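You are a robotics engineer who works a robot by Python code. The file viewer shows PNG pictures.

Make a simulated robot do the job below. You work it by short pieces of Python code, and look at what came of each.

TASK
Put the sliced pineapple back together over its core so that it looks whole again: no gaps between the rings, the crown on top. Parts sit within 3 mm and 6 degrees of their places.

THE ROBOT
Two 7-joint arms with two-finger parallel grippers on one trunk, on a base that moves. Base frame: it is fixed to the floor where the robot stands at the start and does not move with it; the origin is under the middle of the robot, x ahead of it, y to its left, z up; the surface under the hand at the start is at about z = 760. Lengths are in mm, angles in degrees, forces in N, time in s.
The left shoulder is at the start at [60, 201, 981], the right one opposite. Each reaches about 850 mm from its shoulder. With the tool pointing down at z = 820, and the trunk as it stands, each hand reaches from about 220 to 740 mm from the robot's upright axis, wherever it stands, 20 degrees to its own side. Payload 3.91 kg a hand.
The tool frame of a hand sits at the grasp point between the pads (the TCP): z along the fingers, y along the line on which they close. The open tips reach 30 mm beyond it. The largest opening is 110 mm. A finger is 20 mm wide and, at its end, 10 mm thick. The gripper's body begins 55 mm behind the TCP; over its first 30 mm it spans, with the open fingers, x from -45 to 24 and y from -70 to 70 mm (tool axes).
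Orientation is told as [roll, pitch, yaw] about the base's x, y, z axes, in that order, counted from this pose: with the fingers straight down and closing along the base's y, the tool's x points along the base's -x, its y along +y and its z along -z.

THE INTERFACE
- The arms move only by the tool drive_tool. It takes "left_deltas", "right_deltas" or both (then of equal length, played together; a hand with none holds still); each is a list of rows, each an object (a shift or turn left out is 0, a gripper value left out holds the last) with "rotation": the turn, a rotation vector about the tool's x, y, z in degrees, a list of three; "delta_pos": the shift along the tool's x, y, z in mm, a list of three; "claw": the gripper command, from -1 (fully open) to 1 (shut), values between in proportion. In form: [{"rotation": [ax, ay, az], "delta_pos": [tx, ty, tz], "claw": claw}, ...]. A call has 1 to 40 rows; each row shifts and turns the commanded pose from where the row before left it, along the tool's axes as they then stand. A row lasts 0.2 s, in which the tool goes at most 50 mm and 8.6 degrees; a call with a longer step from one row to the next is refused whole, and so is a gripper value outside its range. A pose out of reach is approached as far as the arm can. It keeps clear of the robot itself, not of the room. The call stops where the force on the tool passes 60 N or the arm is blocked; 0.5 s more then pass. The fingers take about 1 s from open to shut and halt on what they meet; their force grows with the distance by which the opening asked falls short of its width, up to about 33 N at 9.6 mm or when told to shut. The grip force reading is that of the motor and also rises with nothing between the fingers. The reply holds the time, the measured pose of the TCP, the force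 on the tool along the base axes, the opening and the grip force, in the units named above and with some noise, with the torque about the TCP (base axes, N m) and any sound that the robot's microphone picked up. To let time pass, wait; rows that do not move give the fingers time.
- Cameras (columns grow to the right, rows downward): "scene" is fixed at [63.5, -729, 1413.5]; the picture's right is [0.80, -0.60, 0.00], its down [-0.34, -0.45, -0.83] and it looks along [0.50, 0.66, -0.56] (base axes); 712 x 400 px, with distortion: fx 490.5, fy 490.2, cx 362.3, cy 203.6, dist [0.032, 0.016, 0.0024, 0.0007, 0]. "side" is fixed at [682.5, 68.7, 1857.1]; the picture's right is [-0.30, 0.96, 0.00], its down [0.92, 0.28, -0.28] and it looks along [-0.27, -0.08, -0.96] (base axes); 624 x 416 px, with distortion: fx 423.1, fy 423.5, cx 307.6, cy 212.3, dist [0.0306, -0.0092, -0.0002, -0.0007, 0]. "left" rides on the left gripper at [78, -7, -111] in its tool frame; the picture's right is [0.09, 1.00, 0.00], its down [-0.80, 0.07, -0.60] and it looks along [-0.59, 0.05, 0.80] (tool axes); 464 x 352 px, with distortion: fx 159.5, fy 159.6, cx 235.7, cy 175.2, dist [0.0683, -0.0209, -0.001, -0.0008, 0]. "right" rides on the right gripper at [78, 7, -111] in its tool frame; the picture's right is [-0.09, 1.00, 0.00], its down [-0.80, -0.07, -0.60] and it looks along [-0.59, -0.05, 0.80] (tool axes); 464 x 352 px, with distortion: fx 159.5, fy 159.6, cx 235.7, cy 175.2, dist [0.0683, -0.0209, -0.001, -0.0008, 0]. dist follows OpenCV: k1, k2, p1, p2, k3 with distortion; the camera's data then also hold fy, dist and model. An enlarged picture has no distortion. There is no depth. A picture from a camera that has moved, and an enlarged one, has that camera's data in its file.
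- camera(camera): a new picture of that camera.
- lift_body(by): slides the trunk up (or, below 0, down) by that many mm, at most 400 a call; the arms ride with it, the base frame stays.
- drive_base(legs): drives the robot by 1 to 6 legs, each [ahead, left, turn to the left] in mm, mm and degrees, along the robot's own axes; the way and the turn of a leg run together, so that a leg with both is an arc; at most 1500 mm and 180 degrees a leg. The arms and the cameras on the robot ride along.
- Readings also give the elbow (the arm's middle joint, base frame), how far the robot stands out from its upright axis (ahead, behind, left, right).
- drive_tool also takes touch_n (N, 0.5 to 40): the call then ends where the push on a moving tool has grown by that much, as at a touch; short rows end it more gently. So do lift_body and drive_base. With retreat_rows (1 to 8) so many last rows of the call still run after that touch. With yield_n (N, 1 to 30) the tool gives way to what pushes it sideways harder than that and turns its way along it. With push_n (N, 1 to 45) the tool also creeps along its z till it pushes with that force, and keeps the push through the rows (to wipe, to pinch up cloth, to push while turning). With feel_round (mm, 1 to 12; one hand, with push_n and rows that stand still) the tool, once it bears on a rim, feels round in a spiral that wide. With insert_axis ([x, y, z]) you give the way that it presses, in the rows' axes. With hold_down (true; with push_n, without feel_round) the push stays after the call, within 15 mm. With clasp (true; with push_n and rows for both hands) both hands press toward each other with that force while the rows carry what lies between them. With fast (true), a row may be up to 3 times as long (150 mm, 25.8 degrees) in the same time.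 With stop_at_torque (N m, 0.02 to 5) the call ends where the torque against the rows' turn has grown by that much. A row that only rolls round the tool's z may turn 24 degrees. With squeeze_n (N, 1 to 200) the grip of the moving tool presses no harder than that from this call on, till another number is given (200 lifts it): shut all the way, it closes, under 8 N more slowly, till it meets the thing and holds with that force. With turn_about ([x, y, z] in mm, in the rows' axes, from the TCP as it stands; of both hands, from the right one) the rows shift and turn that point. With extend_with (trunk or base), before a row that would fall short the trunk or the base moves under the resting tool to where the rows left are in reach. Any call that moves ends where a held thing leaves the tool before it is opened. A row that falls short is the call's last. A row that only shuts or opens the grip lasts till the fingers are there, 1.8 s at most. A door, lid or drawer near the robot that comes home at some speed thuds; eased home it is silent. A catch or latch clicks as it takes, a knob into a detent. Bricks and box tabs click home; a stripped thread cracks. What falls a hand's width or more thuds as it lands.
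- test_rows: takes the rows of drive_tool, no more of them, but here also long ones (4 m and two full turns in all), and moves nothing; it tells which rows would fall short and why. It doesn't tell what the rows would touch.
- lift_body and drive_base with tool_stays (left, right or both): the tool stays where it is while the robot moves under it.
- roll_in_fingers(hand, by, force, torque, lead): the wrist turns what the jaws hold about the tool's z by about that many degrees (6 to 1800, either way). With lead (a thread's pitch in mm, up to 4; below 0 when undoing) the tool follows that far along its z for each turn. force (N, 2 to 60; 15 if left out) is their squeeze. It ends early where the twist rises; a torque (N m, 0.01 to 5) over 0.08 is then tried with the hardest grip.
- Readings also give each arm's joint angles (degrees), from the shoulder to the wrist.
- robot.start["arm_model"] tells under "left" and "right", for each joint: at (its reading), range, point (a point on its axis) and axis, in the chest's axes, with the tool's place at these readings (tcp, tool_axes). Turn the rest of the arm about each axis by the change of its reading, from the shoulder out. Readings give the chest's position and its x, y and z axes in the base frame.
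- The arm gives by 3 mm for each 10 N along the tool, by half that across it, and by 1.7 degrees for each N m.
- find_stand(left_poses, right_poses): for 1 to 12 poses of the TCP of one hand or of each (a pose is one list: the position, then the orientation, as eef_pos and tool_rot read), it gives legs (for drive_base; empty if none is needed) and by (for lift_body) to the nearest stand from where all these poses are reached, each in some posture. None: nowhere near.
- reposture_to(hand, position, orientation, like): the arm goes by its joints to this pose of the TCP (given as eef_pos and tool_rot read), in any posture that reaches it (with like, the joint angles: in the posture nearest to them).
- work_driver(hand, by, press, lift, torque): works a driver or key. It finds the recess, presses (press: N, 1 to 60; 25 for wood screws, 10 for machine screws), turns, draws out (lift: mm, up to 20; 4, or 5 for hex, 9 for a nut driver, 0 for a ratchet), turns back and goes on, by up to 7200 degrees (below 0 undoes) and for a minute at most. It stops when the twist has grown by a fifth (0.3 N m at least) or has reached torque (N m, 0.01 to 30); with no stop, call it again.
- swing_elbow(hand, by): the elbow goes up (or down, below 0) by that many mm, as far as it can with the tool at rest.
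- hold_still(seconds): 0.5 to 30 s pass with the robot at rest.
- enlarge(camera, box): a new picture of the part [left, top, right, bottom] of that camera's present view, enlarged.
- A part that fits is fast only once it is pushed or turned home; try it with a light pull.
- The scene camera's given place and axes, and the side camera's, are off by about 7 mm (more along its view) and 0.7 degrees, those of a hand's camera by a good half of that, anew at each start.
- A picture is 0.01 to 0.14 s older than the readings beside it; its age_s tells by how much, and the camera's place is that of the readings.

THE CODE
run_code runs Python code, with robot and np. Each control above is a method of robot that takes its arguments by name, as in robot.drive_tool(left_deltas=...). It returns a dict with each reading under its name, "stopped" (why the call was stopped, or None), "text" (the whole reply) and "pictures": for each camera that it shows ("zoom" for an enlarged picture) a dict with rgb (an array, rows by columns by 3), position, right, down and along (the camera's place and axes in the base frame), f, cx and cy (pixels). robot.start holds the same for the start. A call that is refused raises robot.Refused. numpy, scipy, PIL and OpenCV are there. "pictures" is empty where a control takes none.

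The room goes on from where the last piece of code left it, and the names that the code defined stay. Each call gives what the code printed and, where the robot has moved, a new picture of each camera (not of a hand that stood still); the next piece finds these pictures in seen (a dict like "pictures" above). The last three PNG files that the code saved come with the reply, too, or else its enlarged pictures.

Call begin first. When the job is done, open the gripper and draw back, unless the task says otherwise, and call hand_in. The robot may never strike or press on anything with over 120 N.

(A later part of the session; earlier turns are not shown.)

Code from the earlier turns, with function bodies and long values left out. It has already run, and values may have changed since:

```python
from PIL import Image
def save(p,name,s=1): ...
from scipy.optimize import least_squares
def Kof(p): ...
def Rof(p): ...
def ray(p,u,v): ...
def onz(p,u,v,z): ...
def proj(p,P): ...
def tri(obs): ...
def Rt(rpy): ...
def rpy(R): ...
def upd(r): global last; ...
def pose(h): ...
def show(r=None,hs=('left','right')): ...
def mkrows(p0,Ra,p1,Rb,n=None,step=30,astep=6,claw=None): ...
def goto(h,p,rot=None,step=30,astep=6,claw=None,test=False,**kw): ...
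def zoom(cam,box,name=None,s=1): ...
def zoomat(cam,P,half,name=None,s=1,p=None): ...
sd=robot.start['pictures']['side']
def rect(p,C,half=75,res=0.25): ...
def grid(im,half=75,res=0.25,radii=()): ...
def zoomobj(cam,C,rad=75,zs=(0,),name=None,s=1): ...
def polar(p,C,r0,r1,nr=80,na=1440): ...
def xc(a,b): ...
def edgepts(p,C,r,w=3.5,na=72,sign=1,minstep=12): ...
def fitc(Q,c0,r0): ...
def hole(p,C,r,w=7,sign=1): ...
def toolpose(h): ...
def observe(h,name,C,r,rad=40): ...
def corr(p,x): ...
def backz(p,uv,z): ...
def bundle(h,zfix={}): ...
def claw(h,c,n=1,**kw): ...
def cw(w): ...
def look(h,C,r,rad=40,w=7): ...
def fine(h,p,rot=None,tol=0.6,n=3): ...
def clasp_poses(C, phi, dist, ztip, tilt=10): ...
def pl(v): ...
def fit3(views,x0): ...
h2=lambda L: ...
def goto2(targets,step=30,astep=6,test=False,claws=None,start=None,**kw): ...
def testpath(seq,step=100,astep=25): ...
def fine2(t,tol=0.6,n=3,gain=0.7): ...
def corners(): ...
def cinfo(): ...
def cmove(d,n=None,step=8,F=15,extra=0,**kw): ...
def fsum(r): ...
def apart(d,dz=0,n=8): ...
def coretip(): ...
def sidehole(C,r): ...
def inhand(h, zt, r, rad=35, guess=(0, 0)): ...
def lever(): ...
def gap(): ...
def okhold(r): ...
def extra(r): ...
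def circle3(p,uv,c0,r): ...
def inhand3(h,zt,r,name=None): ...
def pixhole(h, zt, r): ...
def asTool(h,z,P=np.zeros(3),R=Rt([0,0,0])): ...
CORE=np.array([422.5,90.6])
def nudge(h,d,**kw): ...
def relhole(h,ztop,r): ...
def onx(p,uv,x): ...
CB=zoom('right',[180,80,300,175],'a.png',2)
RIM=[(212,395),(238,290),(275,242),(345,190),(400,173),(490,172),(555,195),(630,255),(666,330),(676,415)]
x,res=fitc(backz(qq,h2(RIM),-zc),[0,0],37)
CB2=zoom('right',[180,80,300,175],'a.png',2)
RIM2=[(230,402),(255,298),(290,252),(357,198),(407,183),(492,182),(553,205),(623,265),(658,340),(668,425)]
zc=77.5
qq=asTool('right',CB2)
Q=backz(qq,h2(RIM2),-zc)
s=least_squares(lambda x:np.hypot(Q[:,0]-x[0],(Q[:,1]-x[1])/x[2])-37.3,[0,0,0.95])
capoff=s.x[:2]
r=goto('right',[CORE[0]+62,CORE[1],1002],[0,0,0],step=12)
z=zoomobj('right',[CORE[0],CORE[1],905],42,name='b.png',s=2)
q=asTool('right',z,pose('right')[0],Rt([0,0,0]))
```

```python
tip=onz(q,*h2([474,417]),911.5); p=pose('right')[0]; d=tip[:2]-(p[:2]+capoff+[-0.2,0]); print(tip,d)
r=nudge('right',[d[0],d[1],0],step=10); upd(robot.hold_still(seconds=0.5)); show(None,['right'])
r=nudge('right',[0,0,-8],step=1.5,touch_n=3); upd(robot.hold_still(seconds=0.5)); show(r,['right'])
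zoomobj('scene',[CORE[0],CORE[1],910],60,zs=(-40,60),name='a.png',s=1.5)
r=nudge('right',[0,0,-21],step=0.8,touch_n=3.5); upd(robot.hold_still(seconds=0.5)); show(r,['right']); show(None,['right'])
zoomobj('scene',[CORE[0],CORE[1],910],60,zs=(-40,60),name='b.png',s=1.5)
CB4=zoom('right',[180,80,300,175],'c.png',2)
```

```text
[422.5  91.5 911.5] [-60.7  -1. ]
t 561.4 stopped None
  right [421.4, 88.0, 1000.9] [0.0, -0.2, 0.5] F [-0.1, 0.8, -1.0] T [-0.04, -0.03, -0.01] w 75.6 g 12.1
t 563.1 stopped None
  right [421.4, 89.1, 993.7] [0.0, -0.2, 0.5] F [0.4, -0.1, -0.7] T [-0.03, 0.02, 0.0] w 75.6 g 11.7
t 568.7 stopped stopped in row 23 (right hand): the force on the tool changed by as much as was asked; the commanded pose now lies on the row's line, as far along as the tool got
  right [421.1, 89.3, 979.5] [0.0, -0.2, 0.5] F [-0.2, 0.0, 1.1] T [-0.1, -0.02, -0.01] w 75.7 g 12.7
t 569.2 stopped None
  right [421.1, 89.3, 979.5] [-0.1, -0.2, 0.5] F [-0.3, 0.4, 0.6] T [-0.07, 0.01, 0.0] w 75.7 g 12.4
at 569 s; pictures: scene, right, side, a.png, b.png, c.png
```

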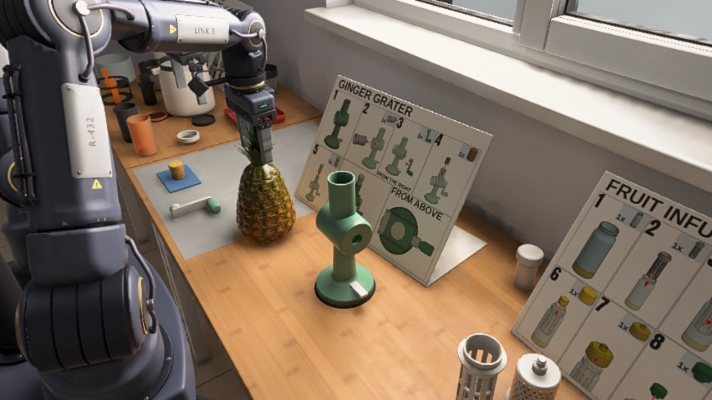

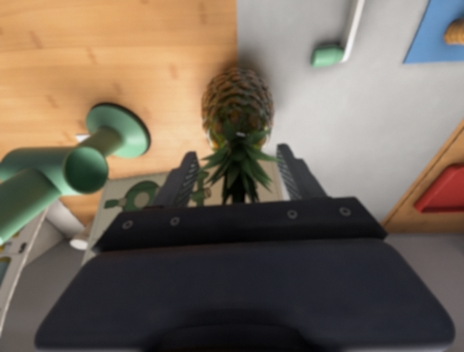

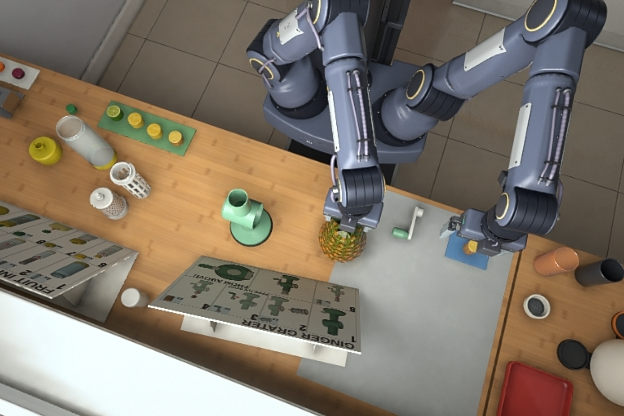

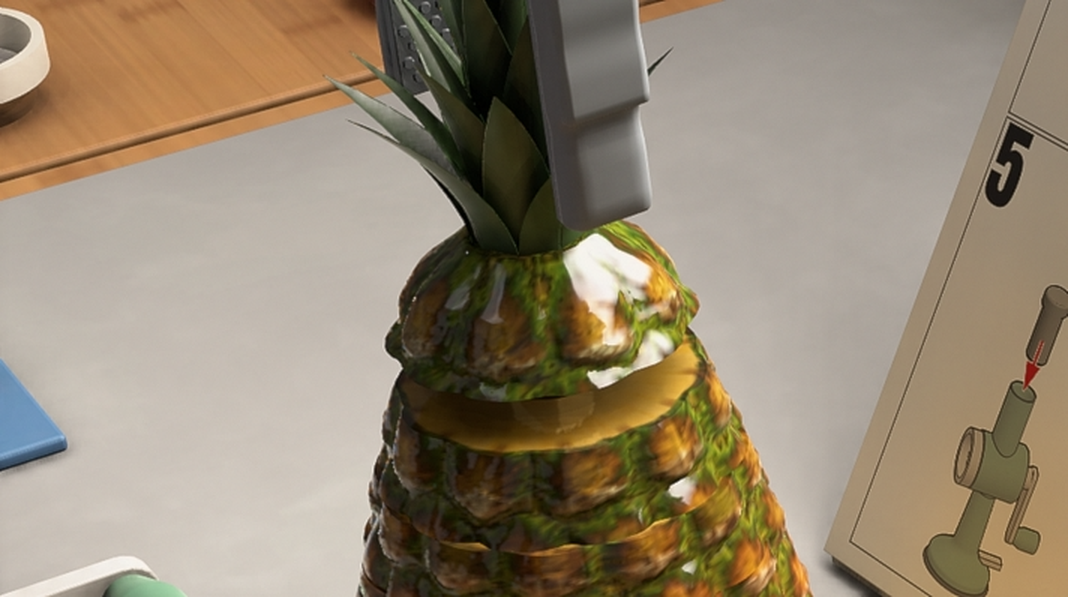

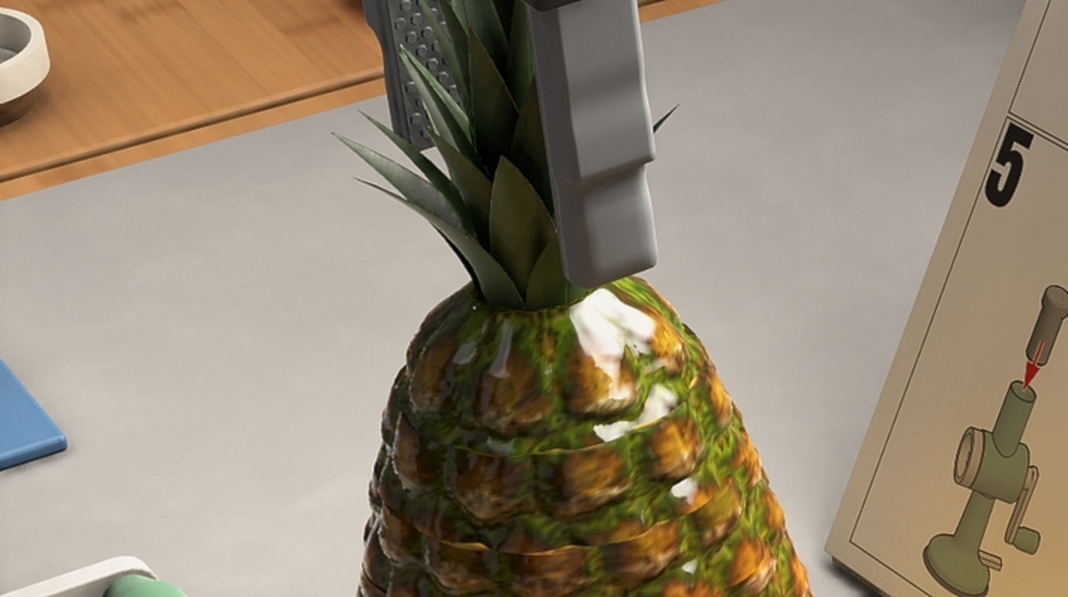

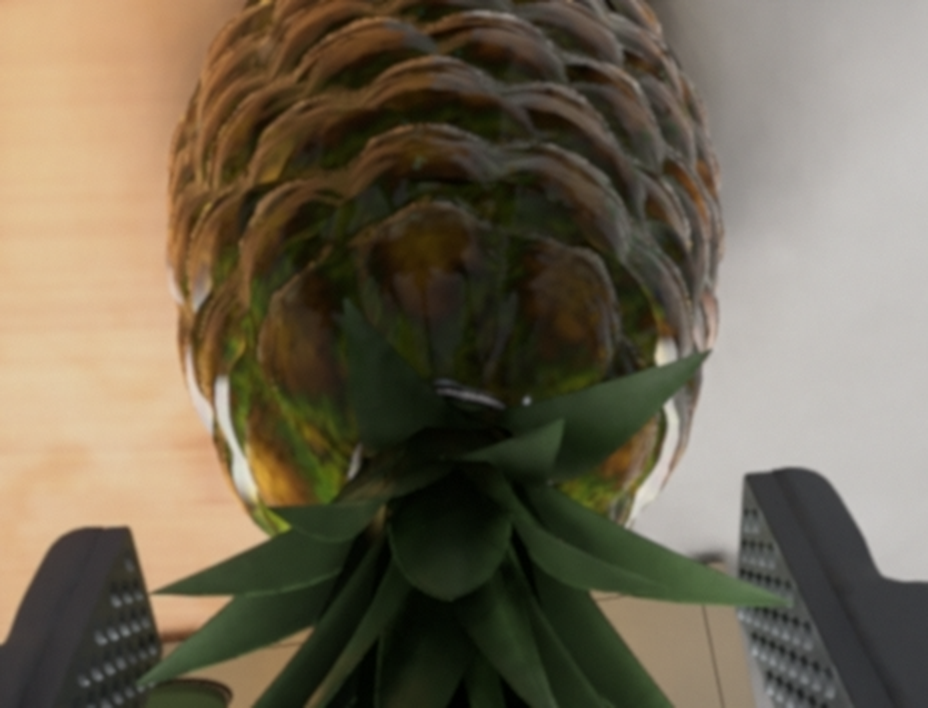

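```python
r=claw('right',-1); upd(robot.hold_still(seconds=0.6)); show(None,['right'])
p=pose('right')[0]
t=goto('right',p+[-60,0,30],[0,0,0],test=True)
r=nudge('right',[0,0,25],step=4,touch_n=4); show(r,['right'])
r=nudge('right',[-110,0,0],step=8,touch_n=4); show(r,['right'])
r=goto('right',[310,-120,1100],[0,0,0],step=20); show(r,['right'])
upd(robot.hold_still(seconds=2))
F1=zoomobj('scene',[CORE[0],CORE[1],860],70,zs=(-100,160),name='a.png',s=2)
F2=zoomobj('scene',[CORE[0],CORE[1],850],62,zs=(-60,60),name='b.png',s=2)
F3=zoomobj('side',[CORE[0],CORE[1],850],75,zs=(-50,150),name='c.png',s=1.5)
```

```text
t 570.8 stopped None
  right [422.3, 87.2, 977.9] [-0.1, -0.2, 0.5] F [-0.4, 0.6, -1.0] T [0.02, 0.01, 0.0] w 109.8 g 0.0
every row is in reach
t 572.7 stopped None
  right [421.2, 87.0, 1003.5] [-0.1, -0.2, 0.5] F [-0.5, -0.3, -0.4] T [0.01, 0.04, -0.02] w 109.8 g 0.2
t 577.7 stopped None
  right [312.8, 89.5, 1002.7] [-0.1, -0.2, 0.5] F [-0.1, 0.7, 0.3] T [0.01, -0.01, -0.01] w 109.8 g 0.0
t 580.5 stopped None
  right [304.5, -122.9, 1097.3] [0.2, -0.2, -0.1] F [0.1, -0.2, -0.8] T [0.0, 0.0, 0.0] w 109.8 g 0.1
at 583 s; pictures: scene, right, side, a.png, b.png, c.png
```

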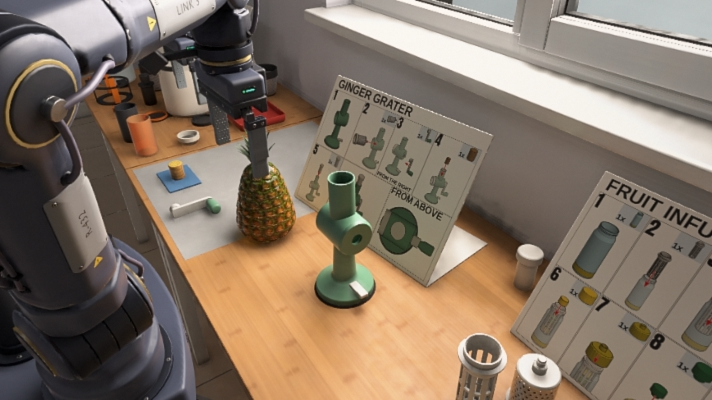

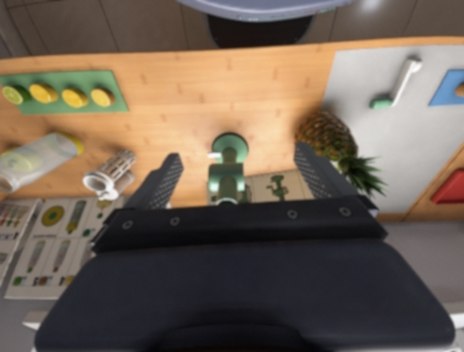

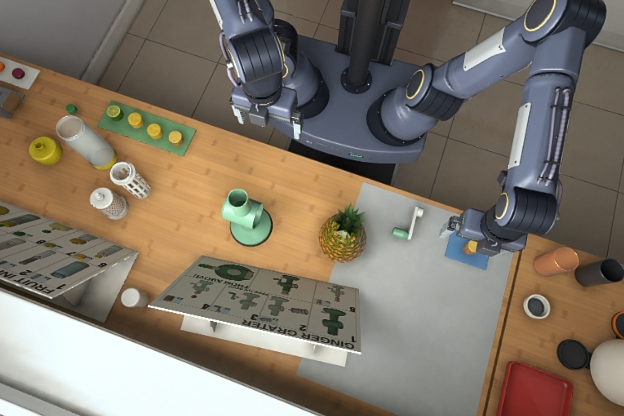

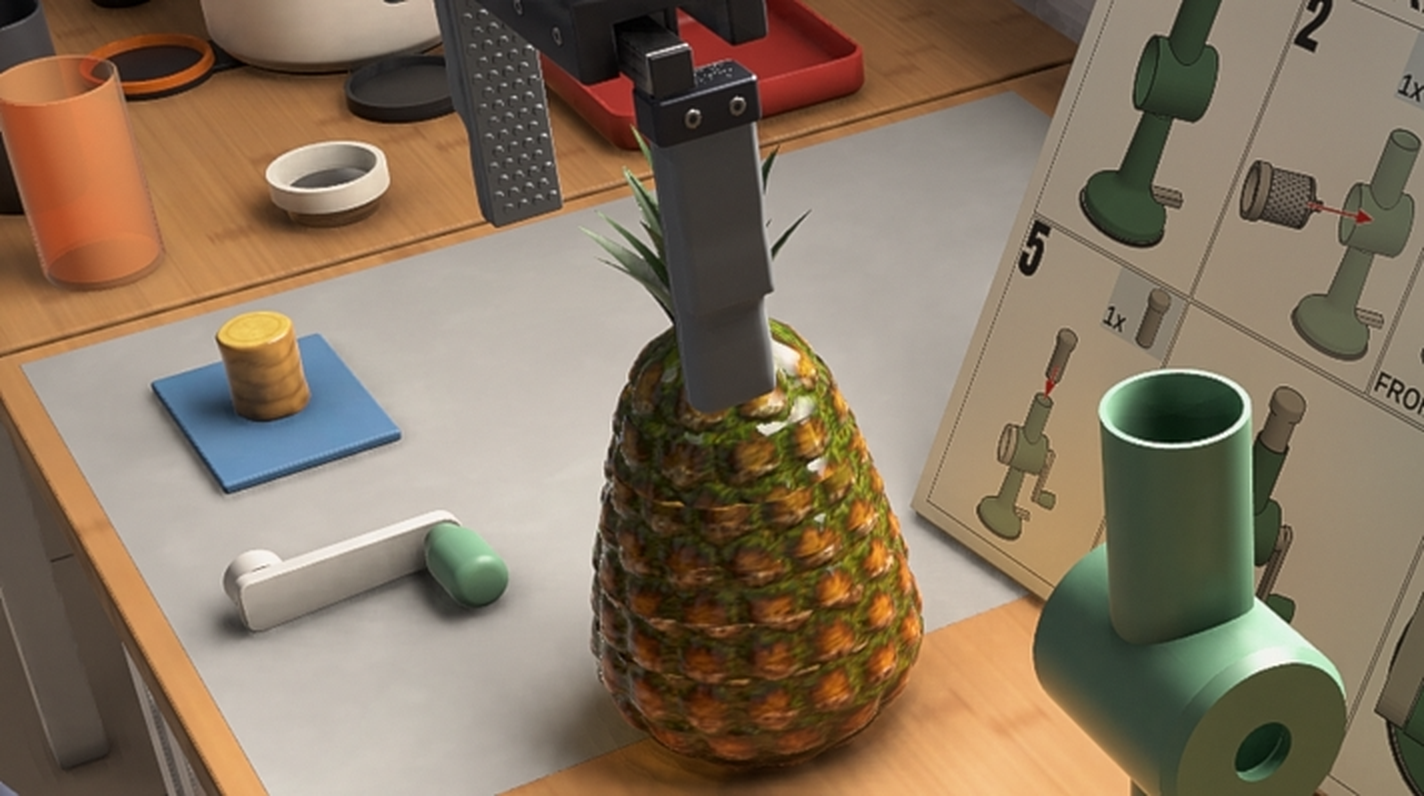

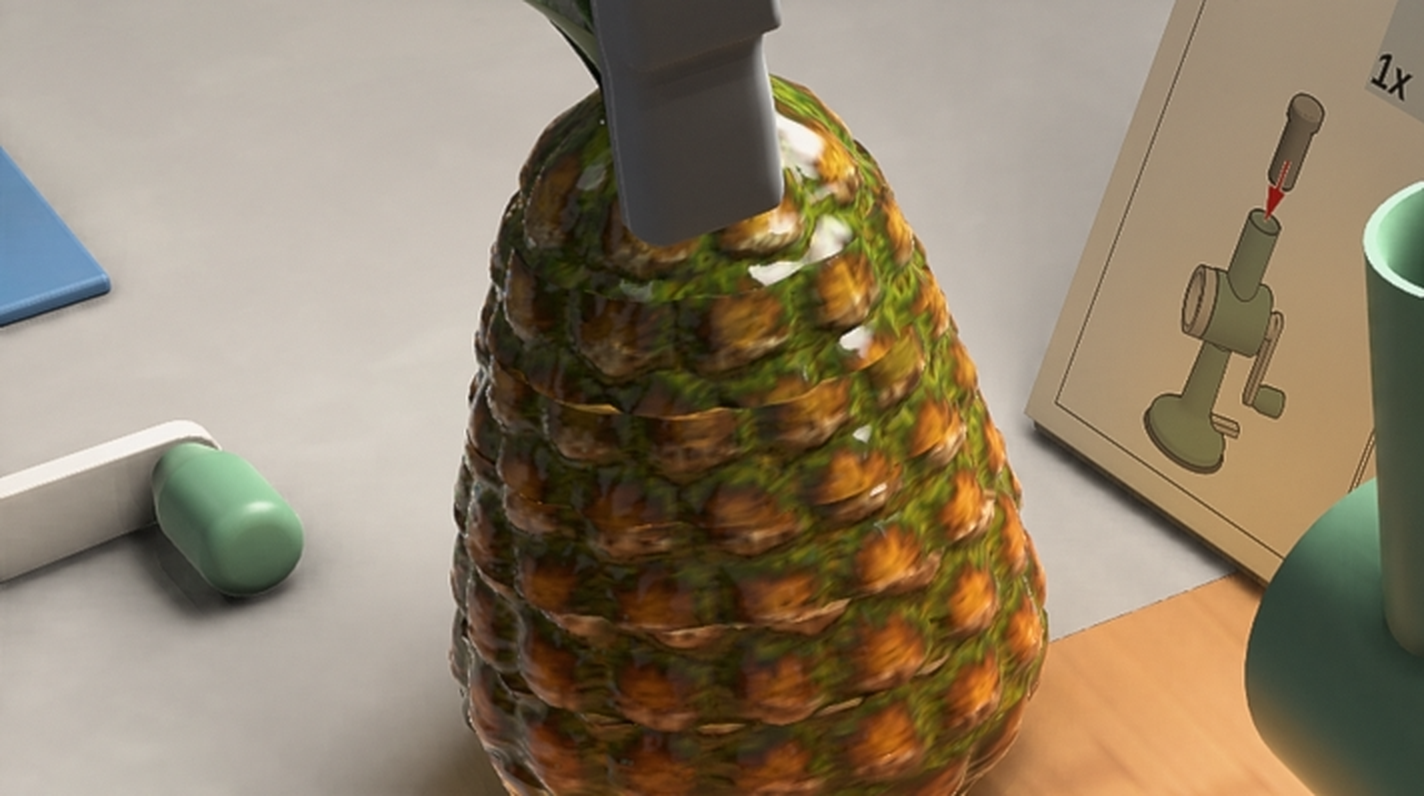

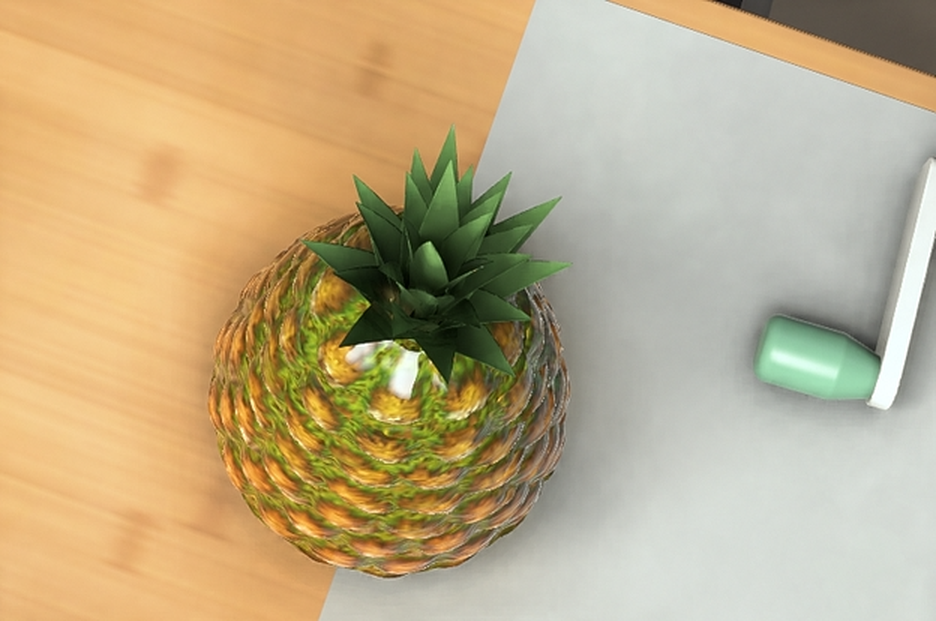

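```python
r=goto('right',[330,-250,1150],[0,0,0],step=20)
t=goto('left',[425,290,900],[0,-50,-90],test=True)
if 'every row' in t['text']:
    r=goto('left',[425,320,980],[0,-50,-90],astep=7); r=goto('left',[425,270,895],[0,-50,-90],step=15); toolpose('left'); show(None,['left'])
    z=zoomobj('left',[CORE[0],CORE[1],850],66,zs=(-85,75)); Image.fromarray(np.asarray(z['rgb']).astype(np.uint8)[::-1,::-1]).resize((928,704),Image.LANCZOS).save('a.png')
    r=goto('left',[425,330,1000],[0,-50,-90],step=15); r=goto('left',[400,350,1060],[0,0,0],astep=7)
upd(robot.hold_still(seconds=2)); show()
F1=zoomobj('scene',[CORE[0],CORE[1],860],70,zs=(-100,160),name='b.png',s=2)
now=robot.camera(camera='side')['pictures']['side']
Image.fromarray(np.hstack([np.asarray(sd['rgb']),np.asarray(now['rgb'])]).astype(np.uint8)).resize((1872,624),Image.LANCZOS).save('c.png')
```

```text
every row is in reach
t 590.8 stopped None
  left [426.2, 269.8, 896.3] [0.2, -50.1, -89.9] F [0.9, 0.0, -0.4] T [0.02, 0.02, 0.01] w 109.6 g 0.0
t 598.2 stopped None
  left [397.3, 351.3, 1060.3] [-0.2, 0.1, 0.1] F [-0.1, -0.8, 1.1] T [0.01, -0.02, -0.06] w 109.6 g 0.2
  right [331.3, -250.3, 1150.2] [0.2, 0.0, 0.0] F [-0.2, 1.0, 0.2] T [0.0, 0.01, 0.01] w 109.8 g 0.0
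at 598 s; pictures: scene, right, left, side, a.png, b.png, c.png
```

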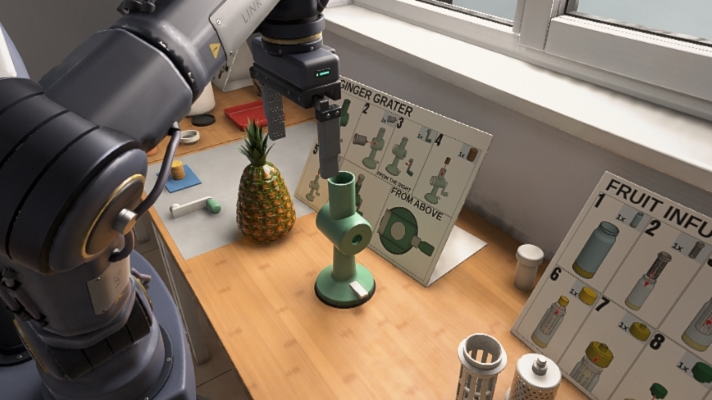

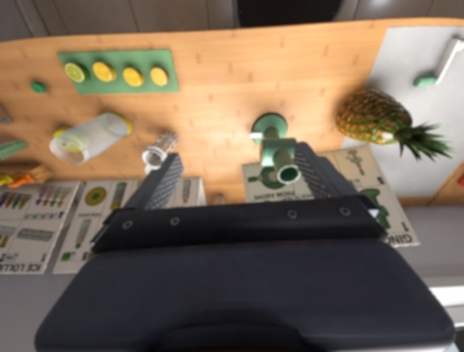

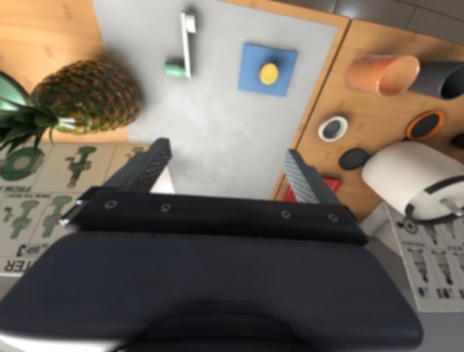

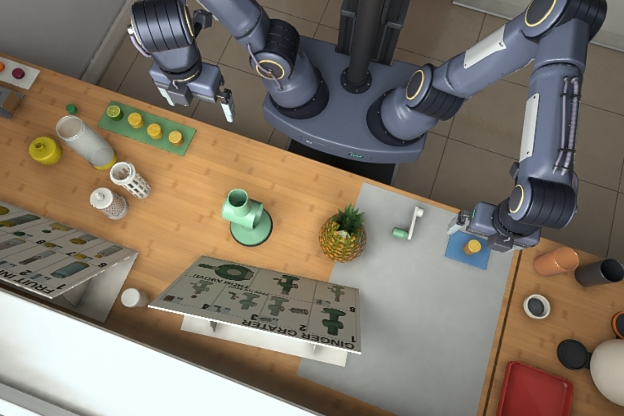

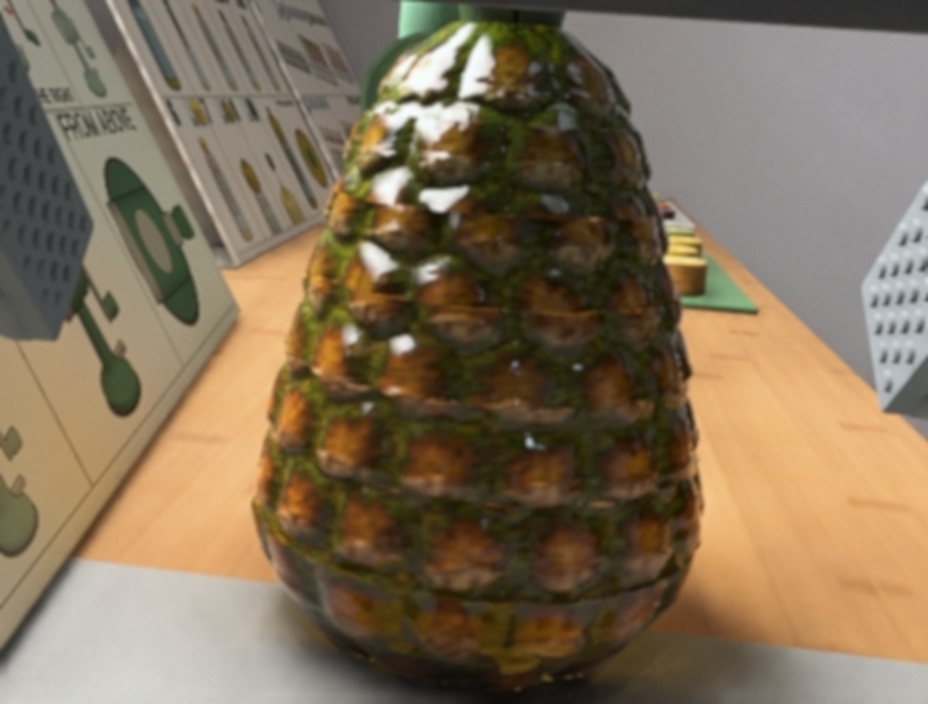

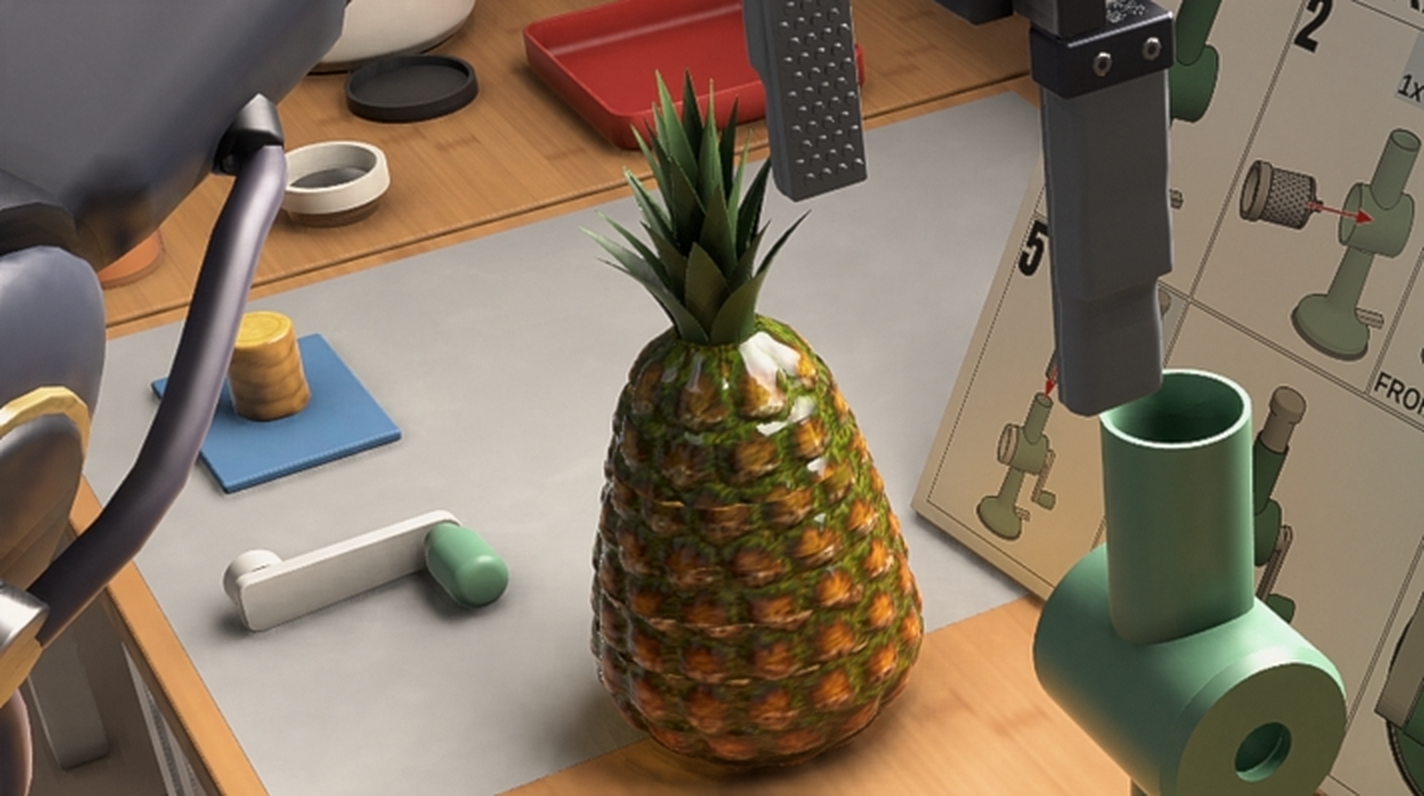

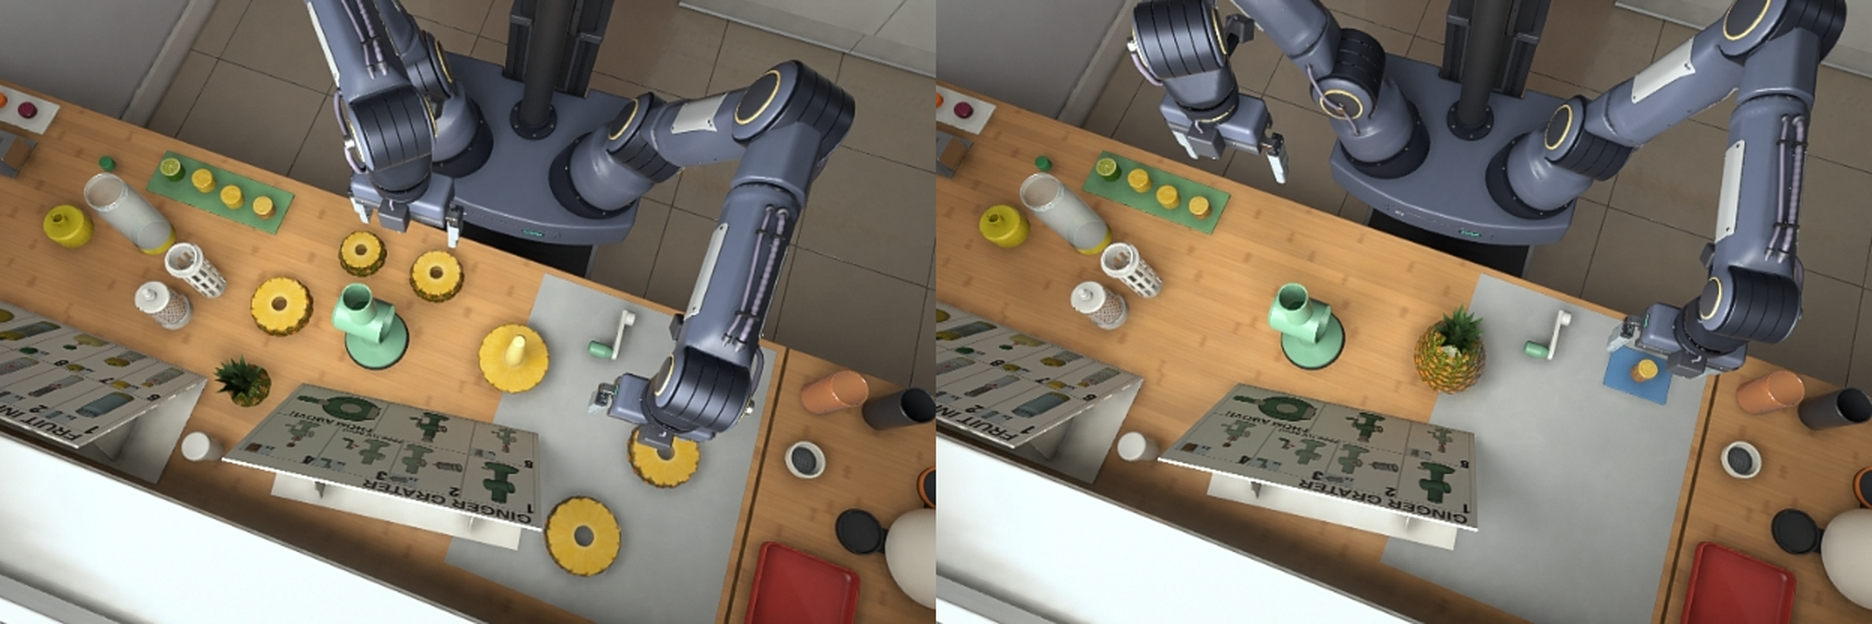

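Request:
hand_in()

```text
Handed in.
```

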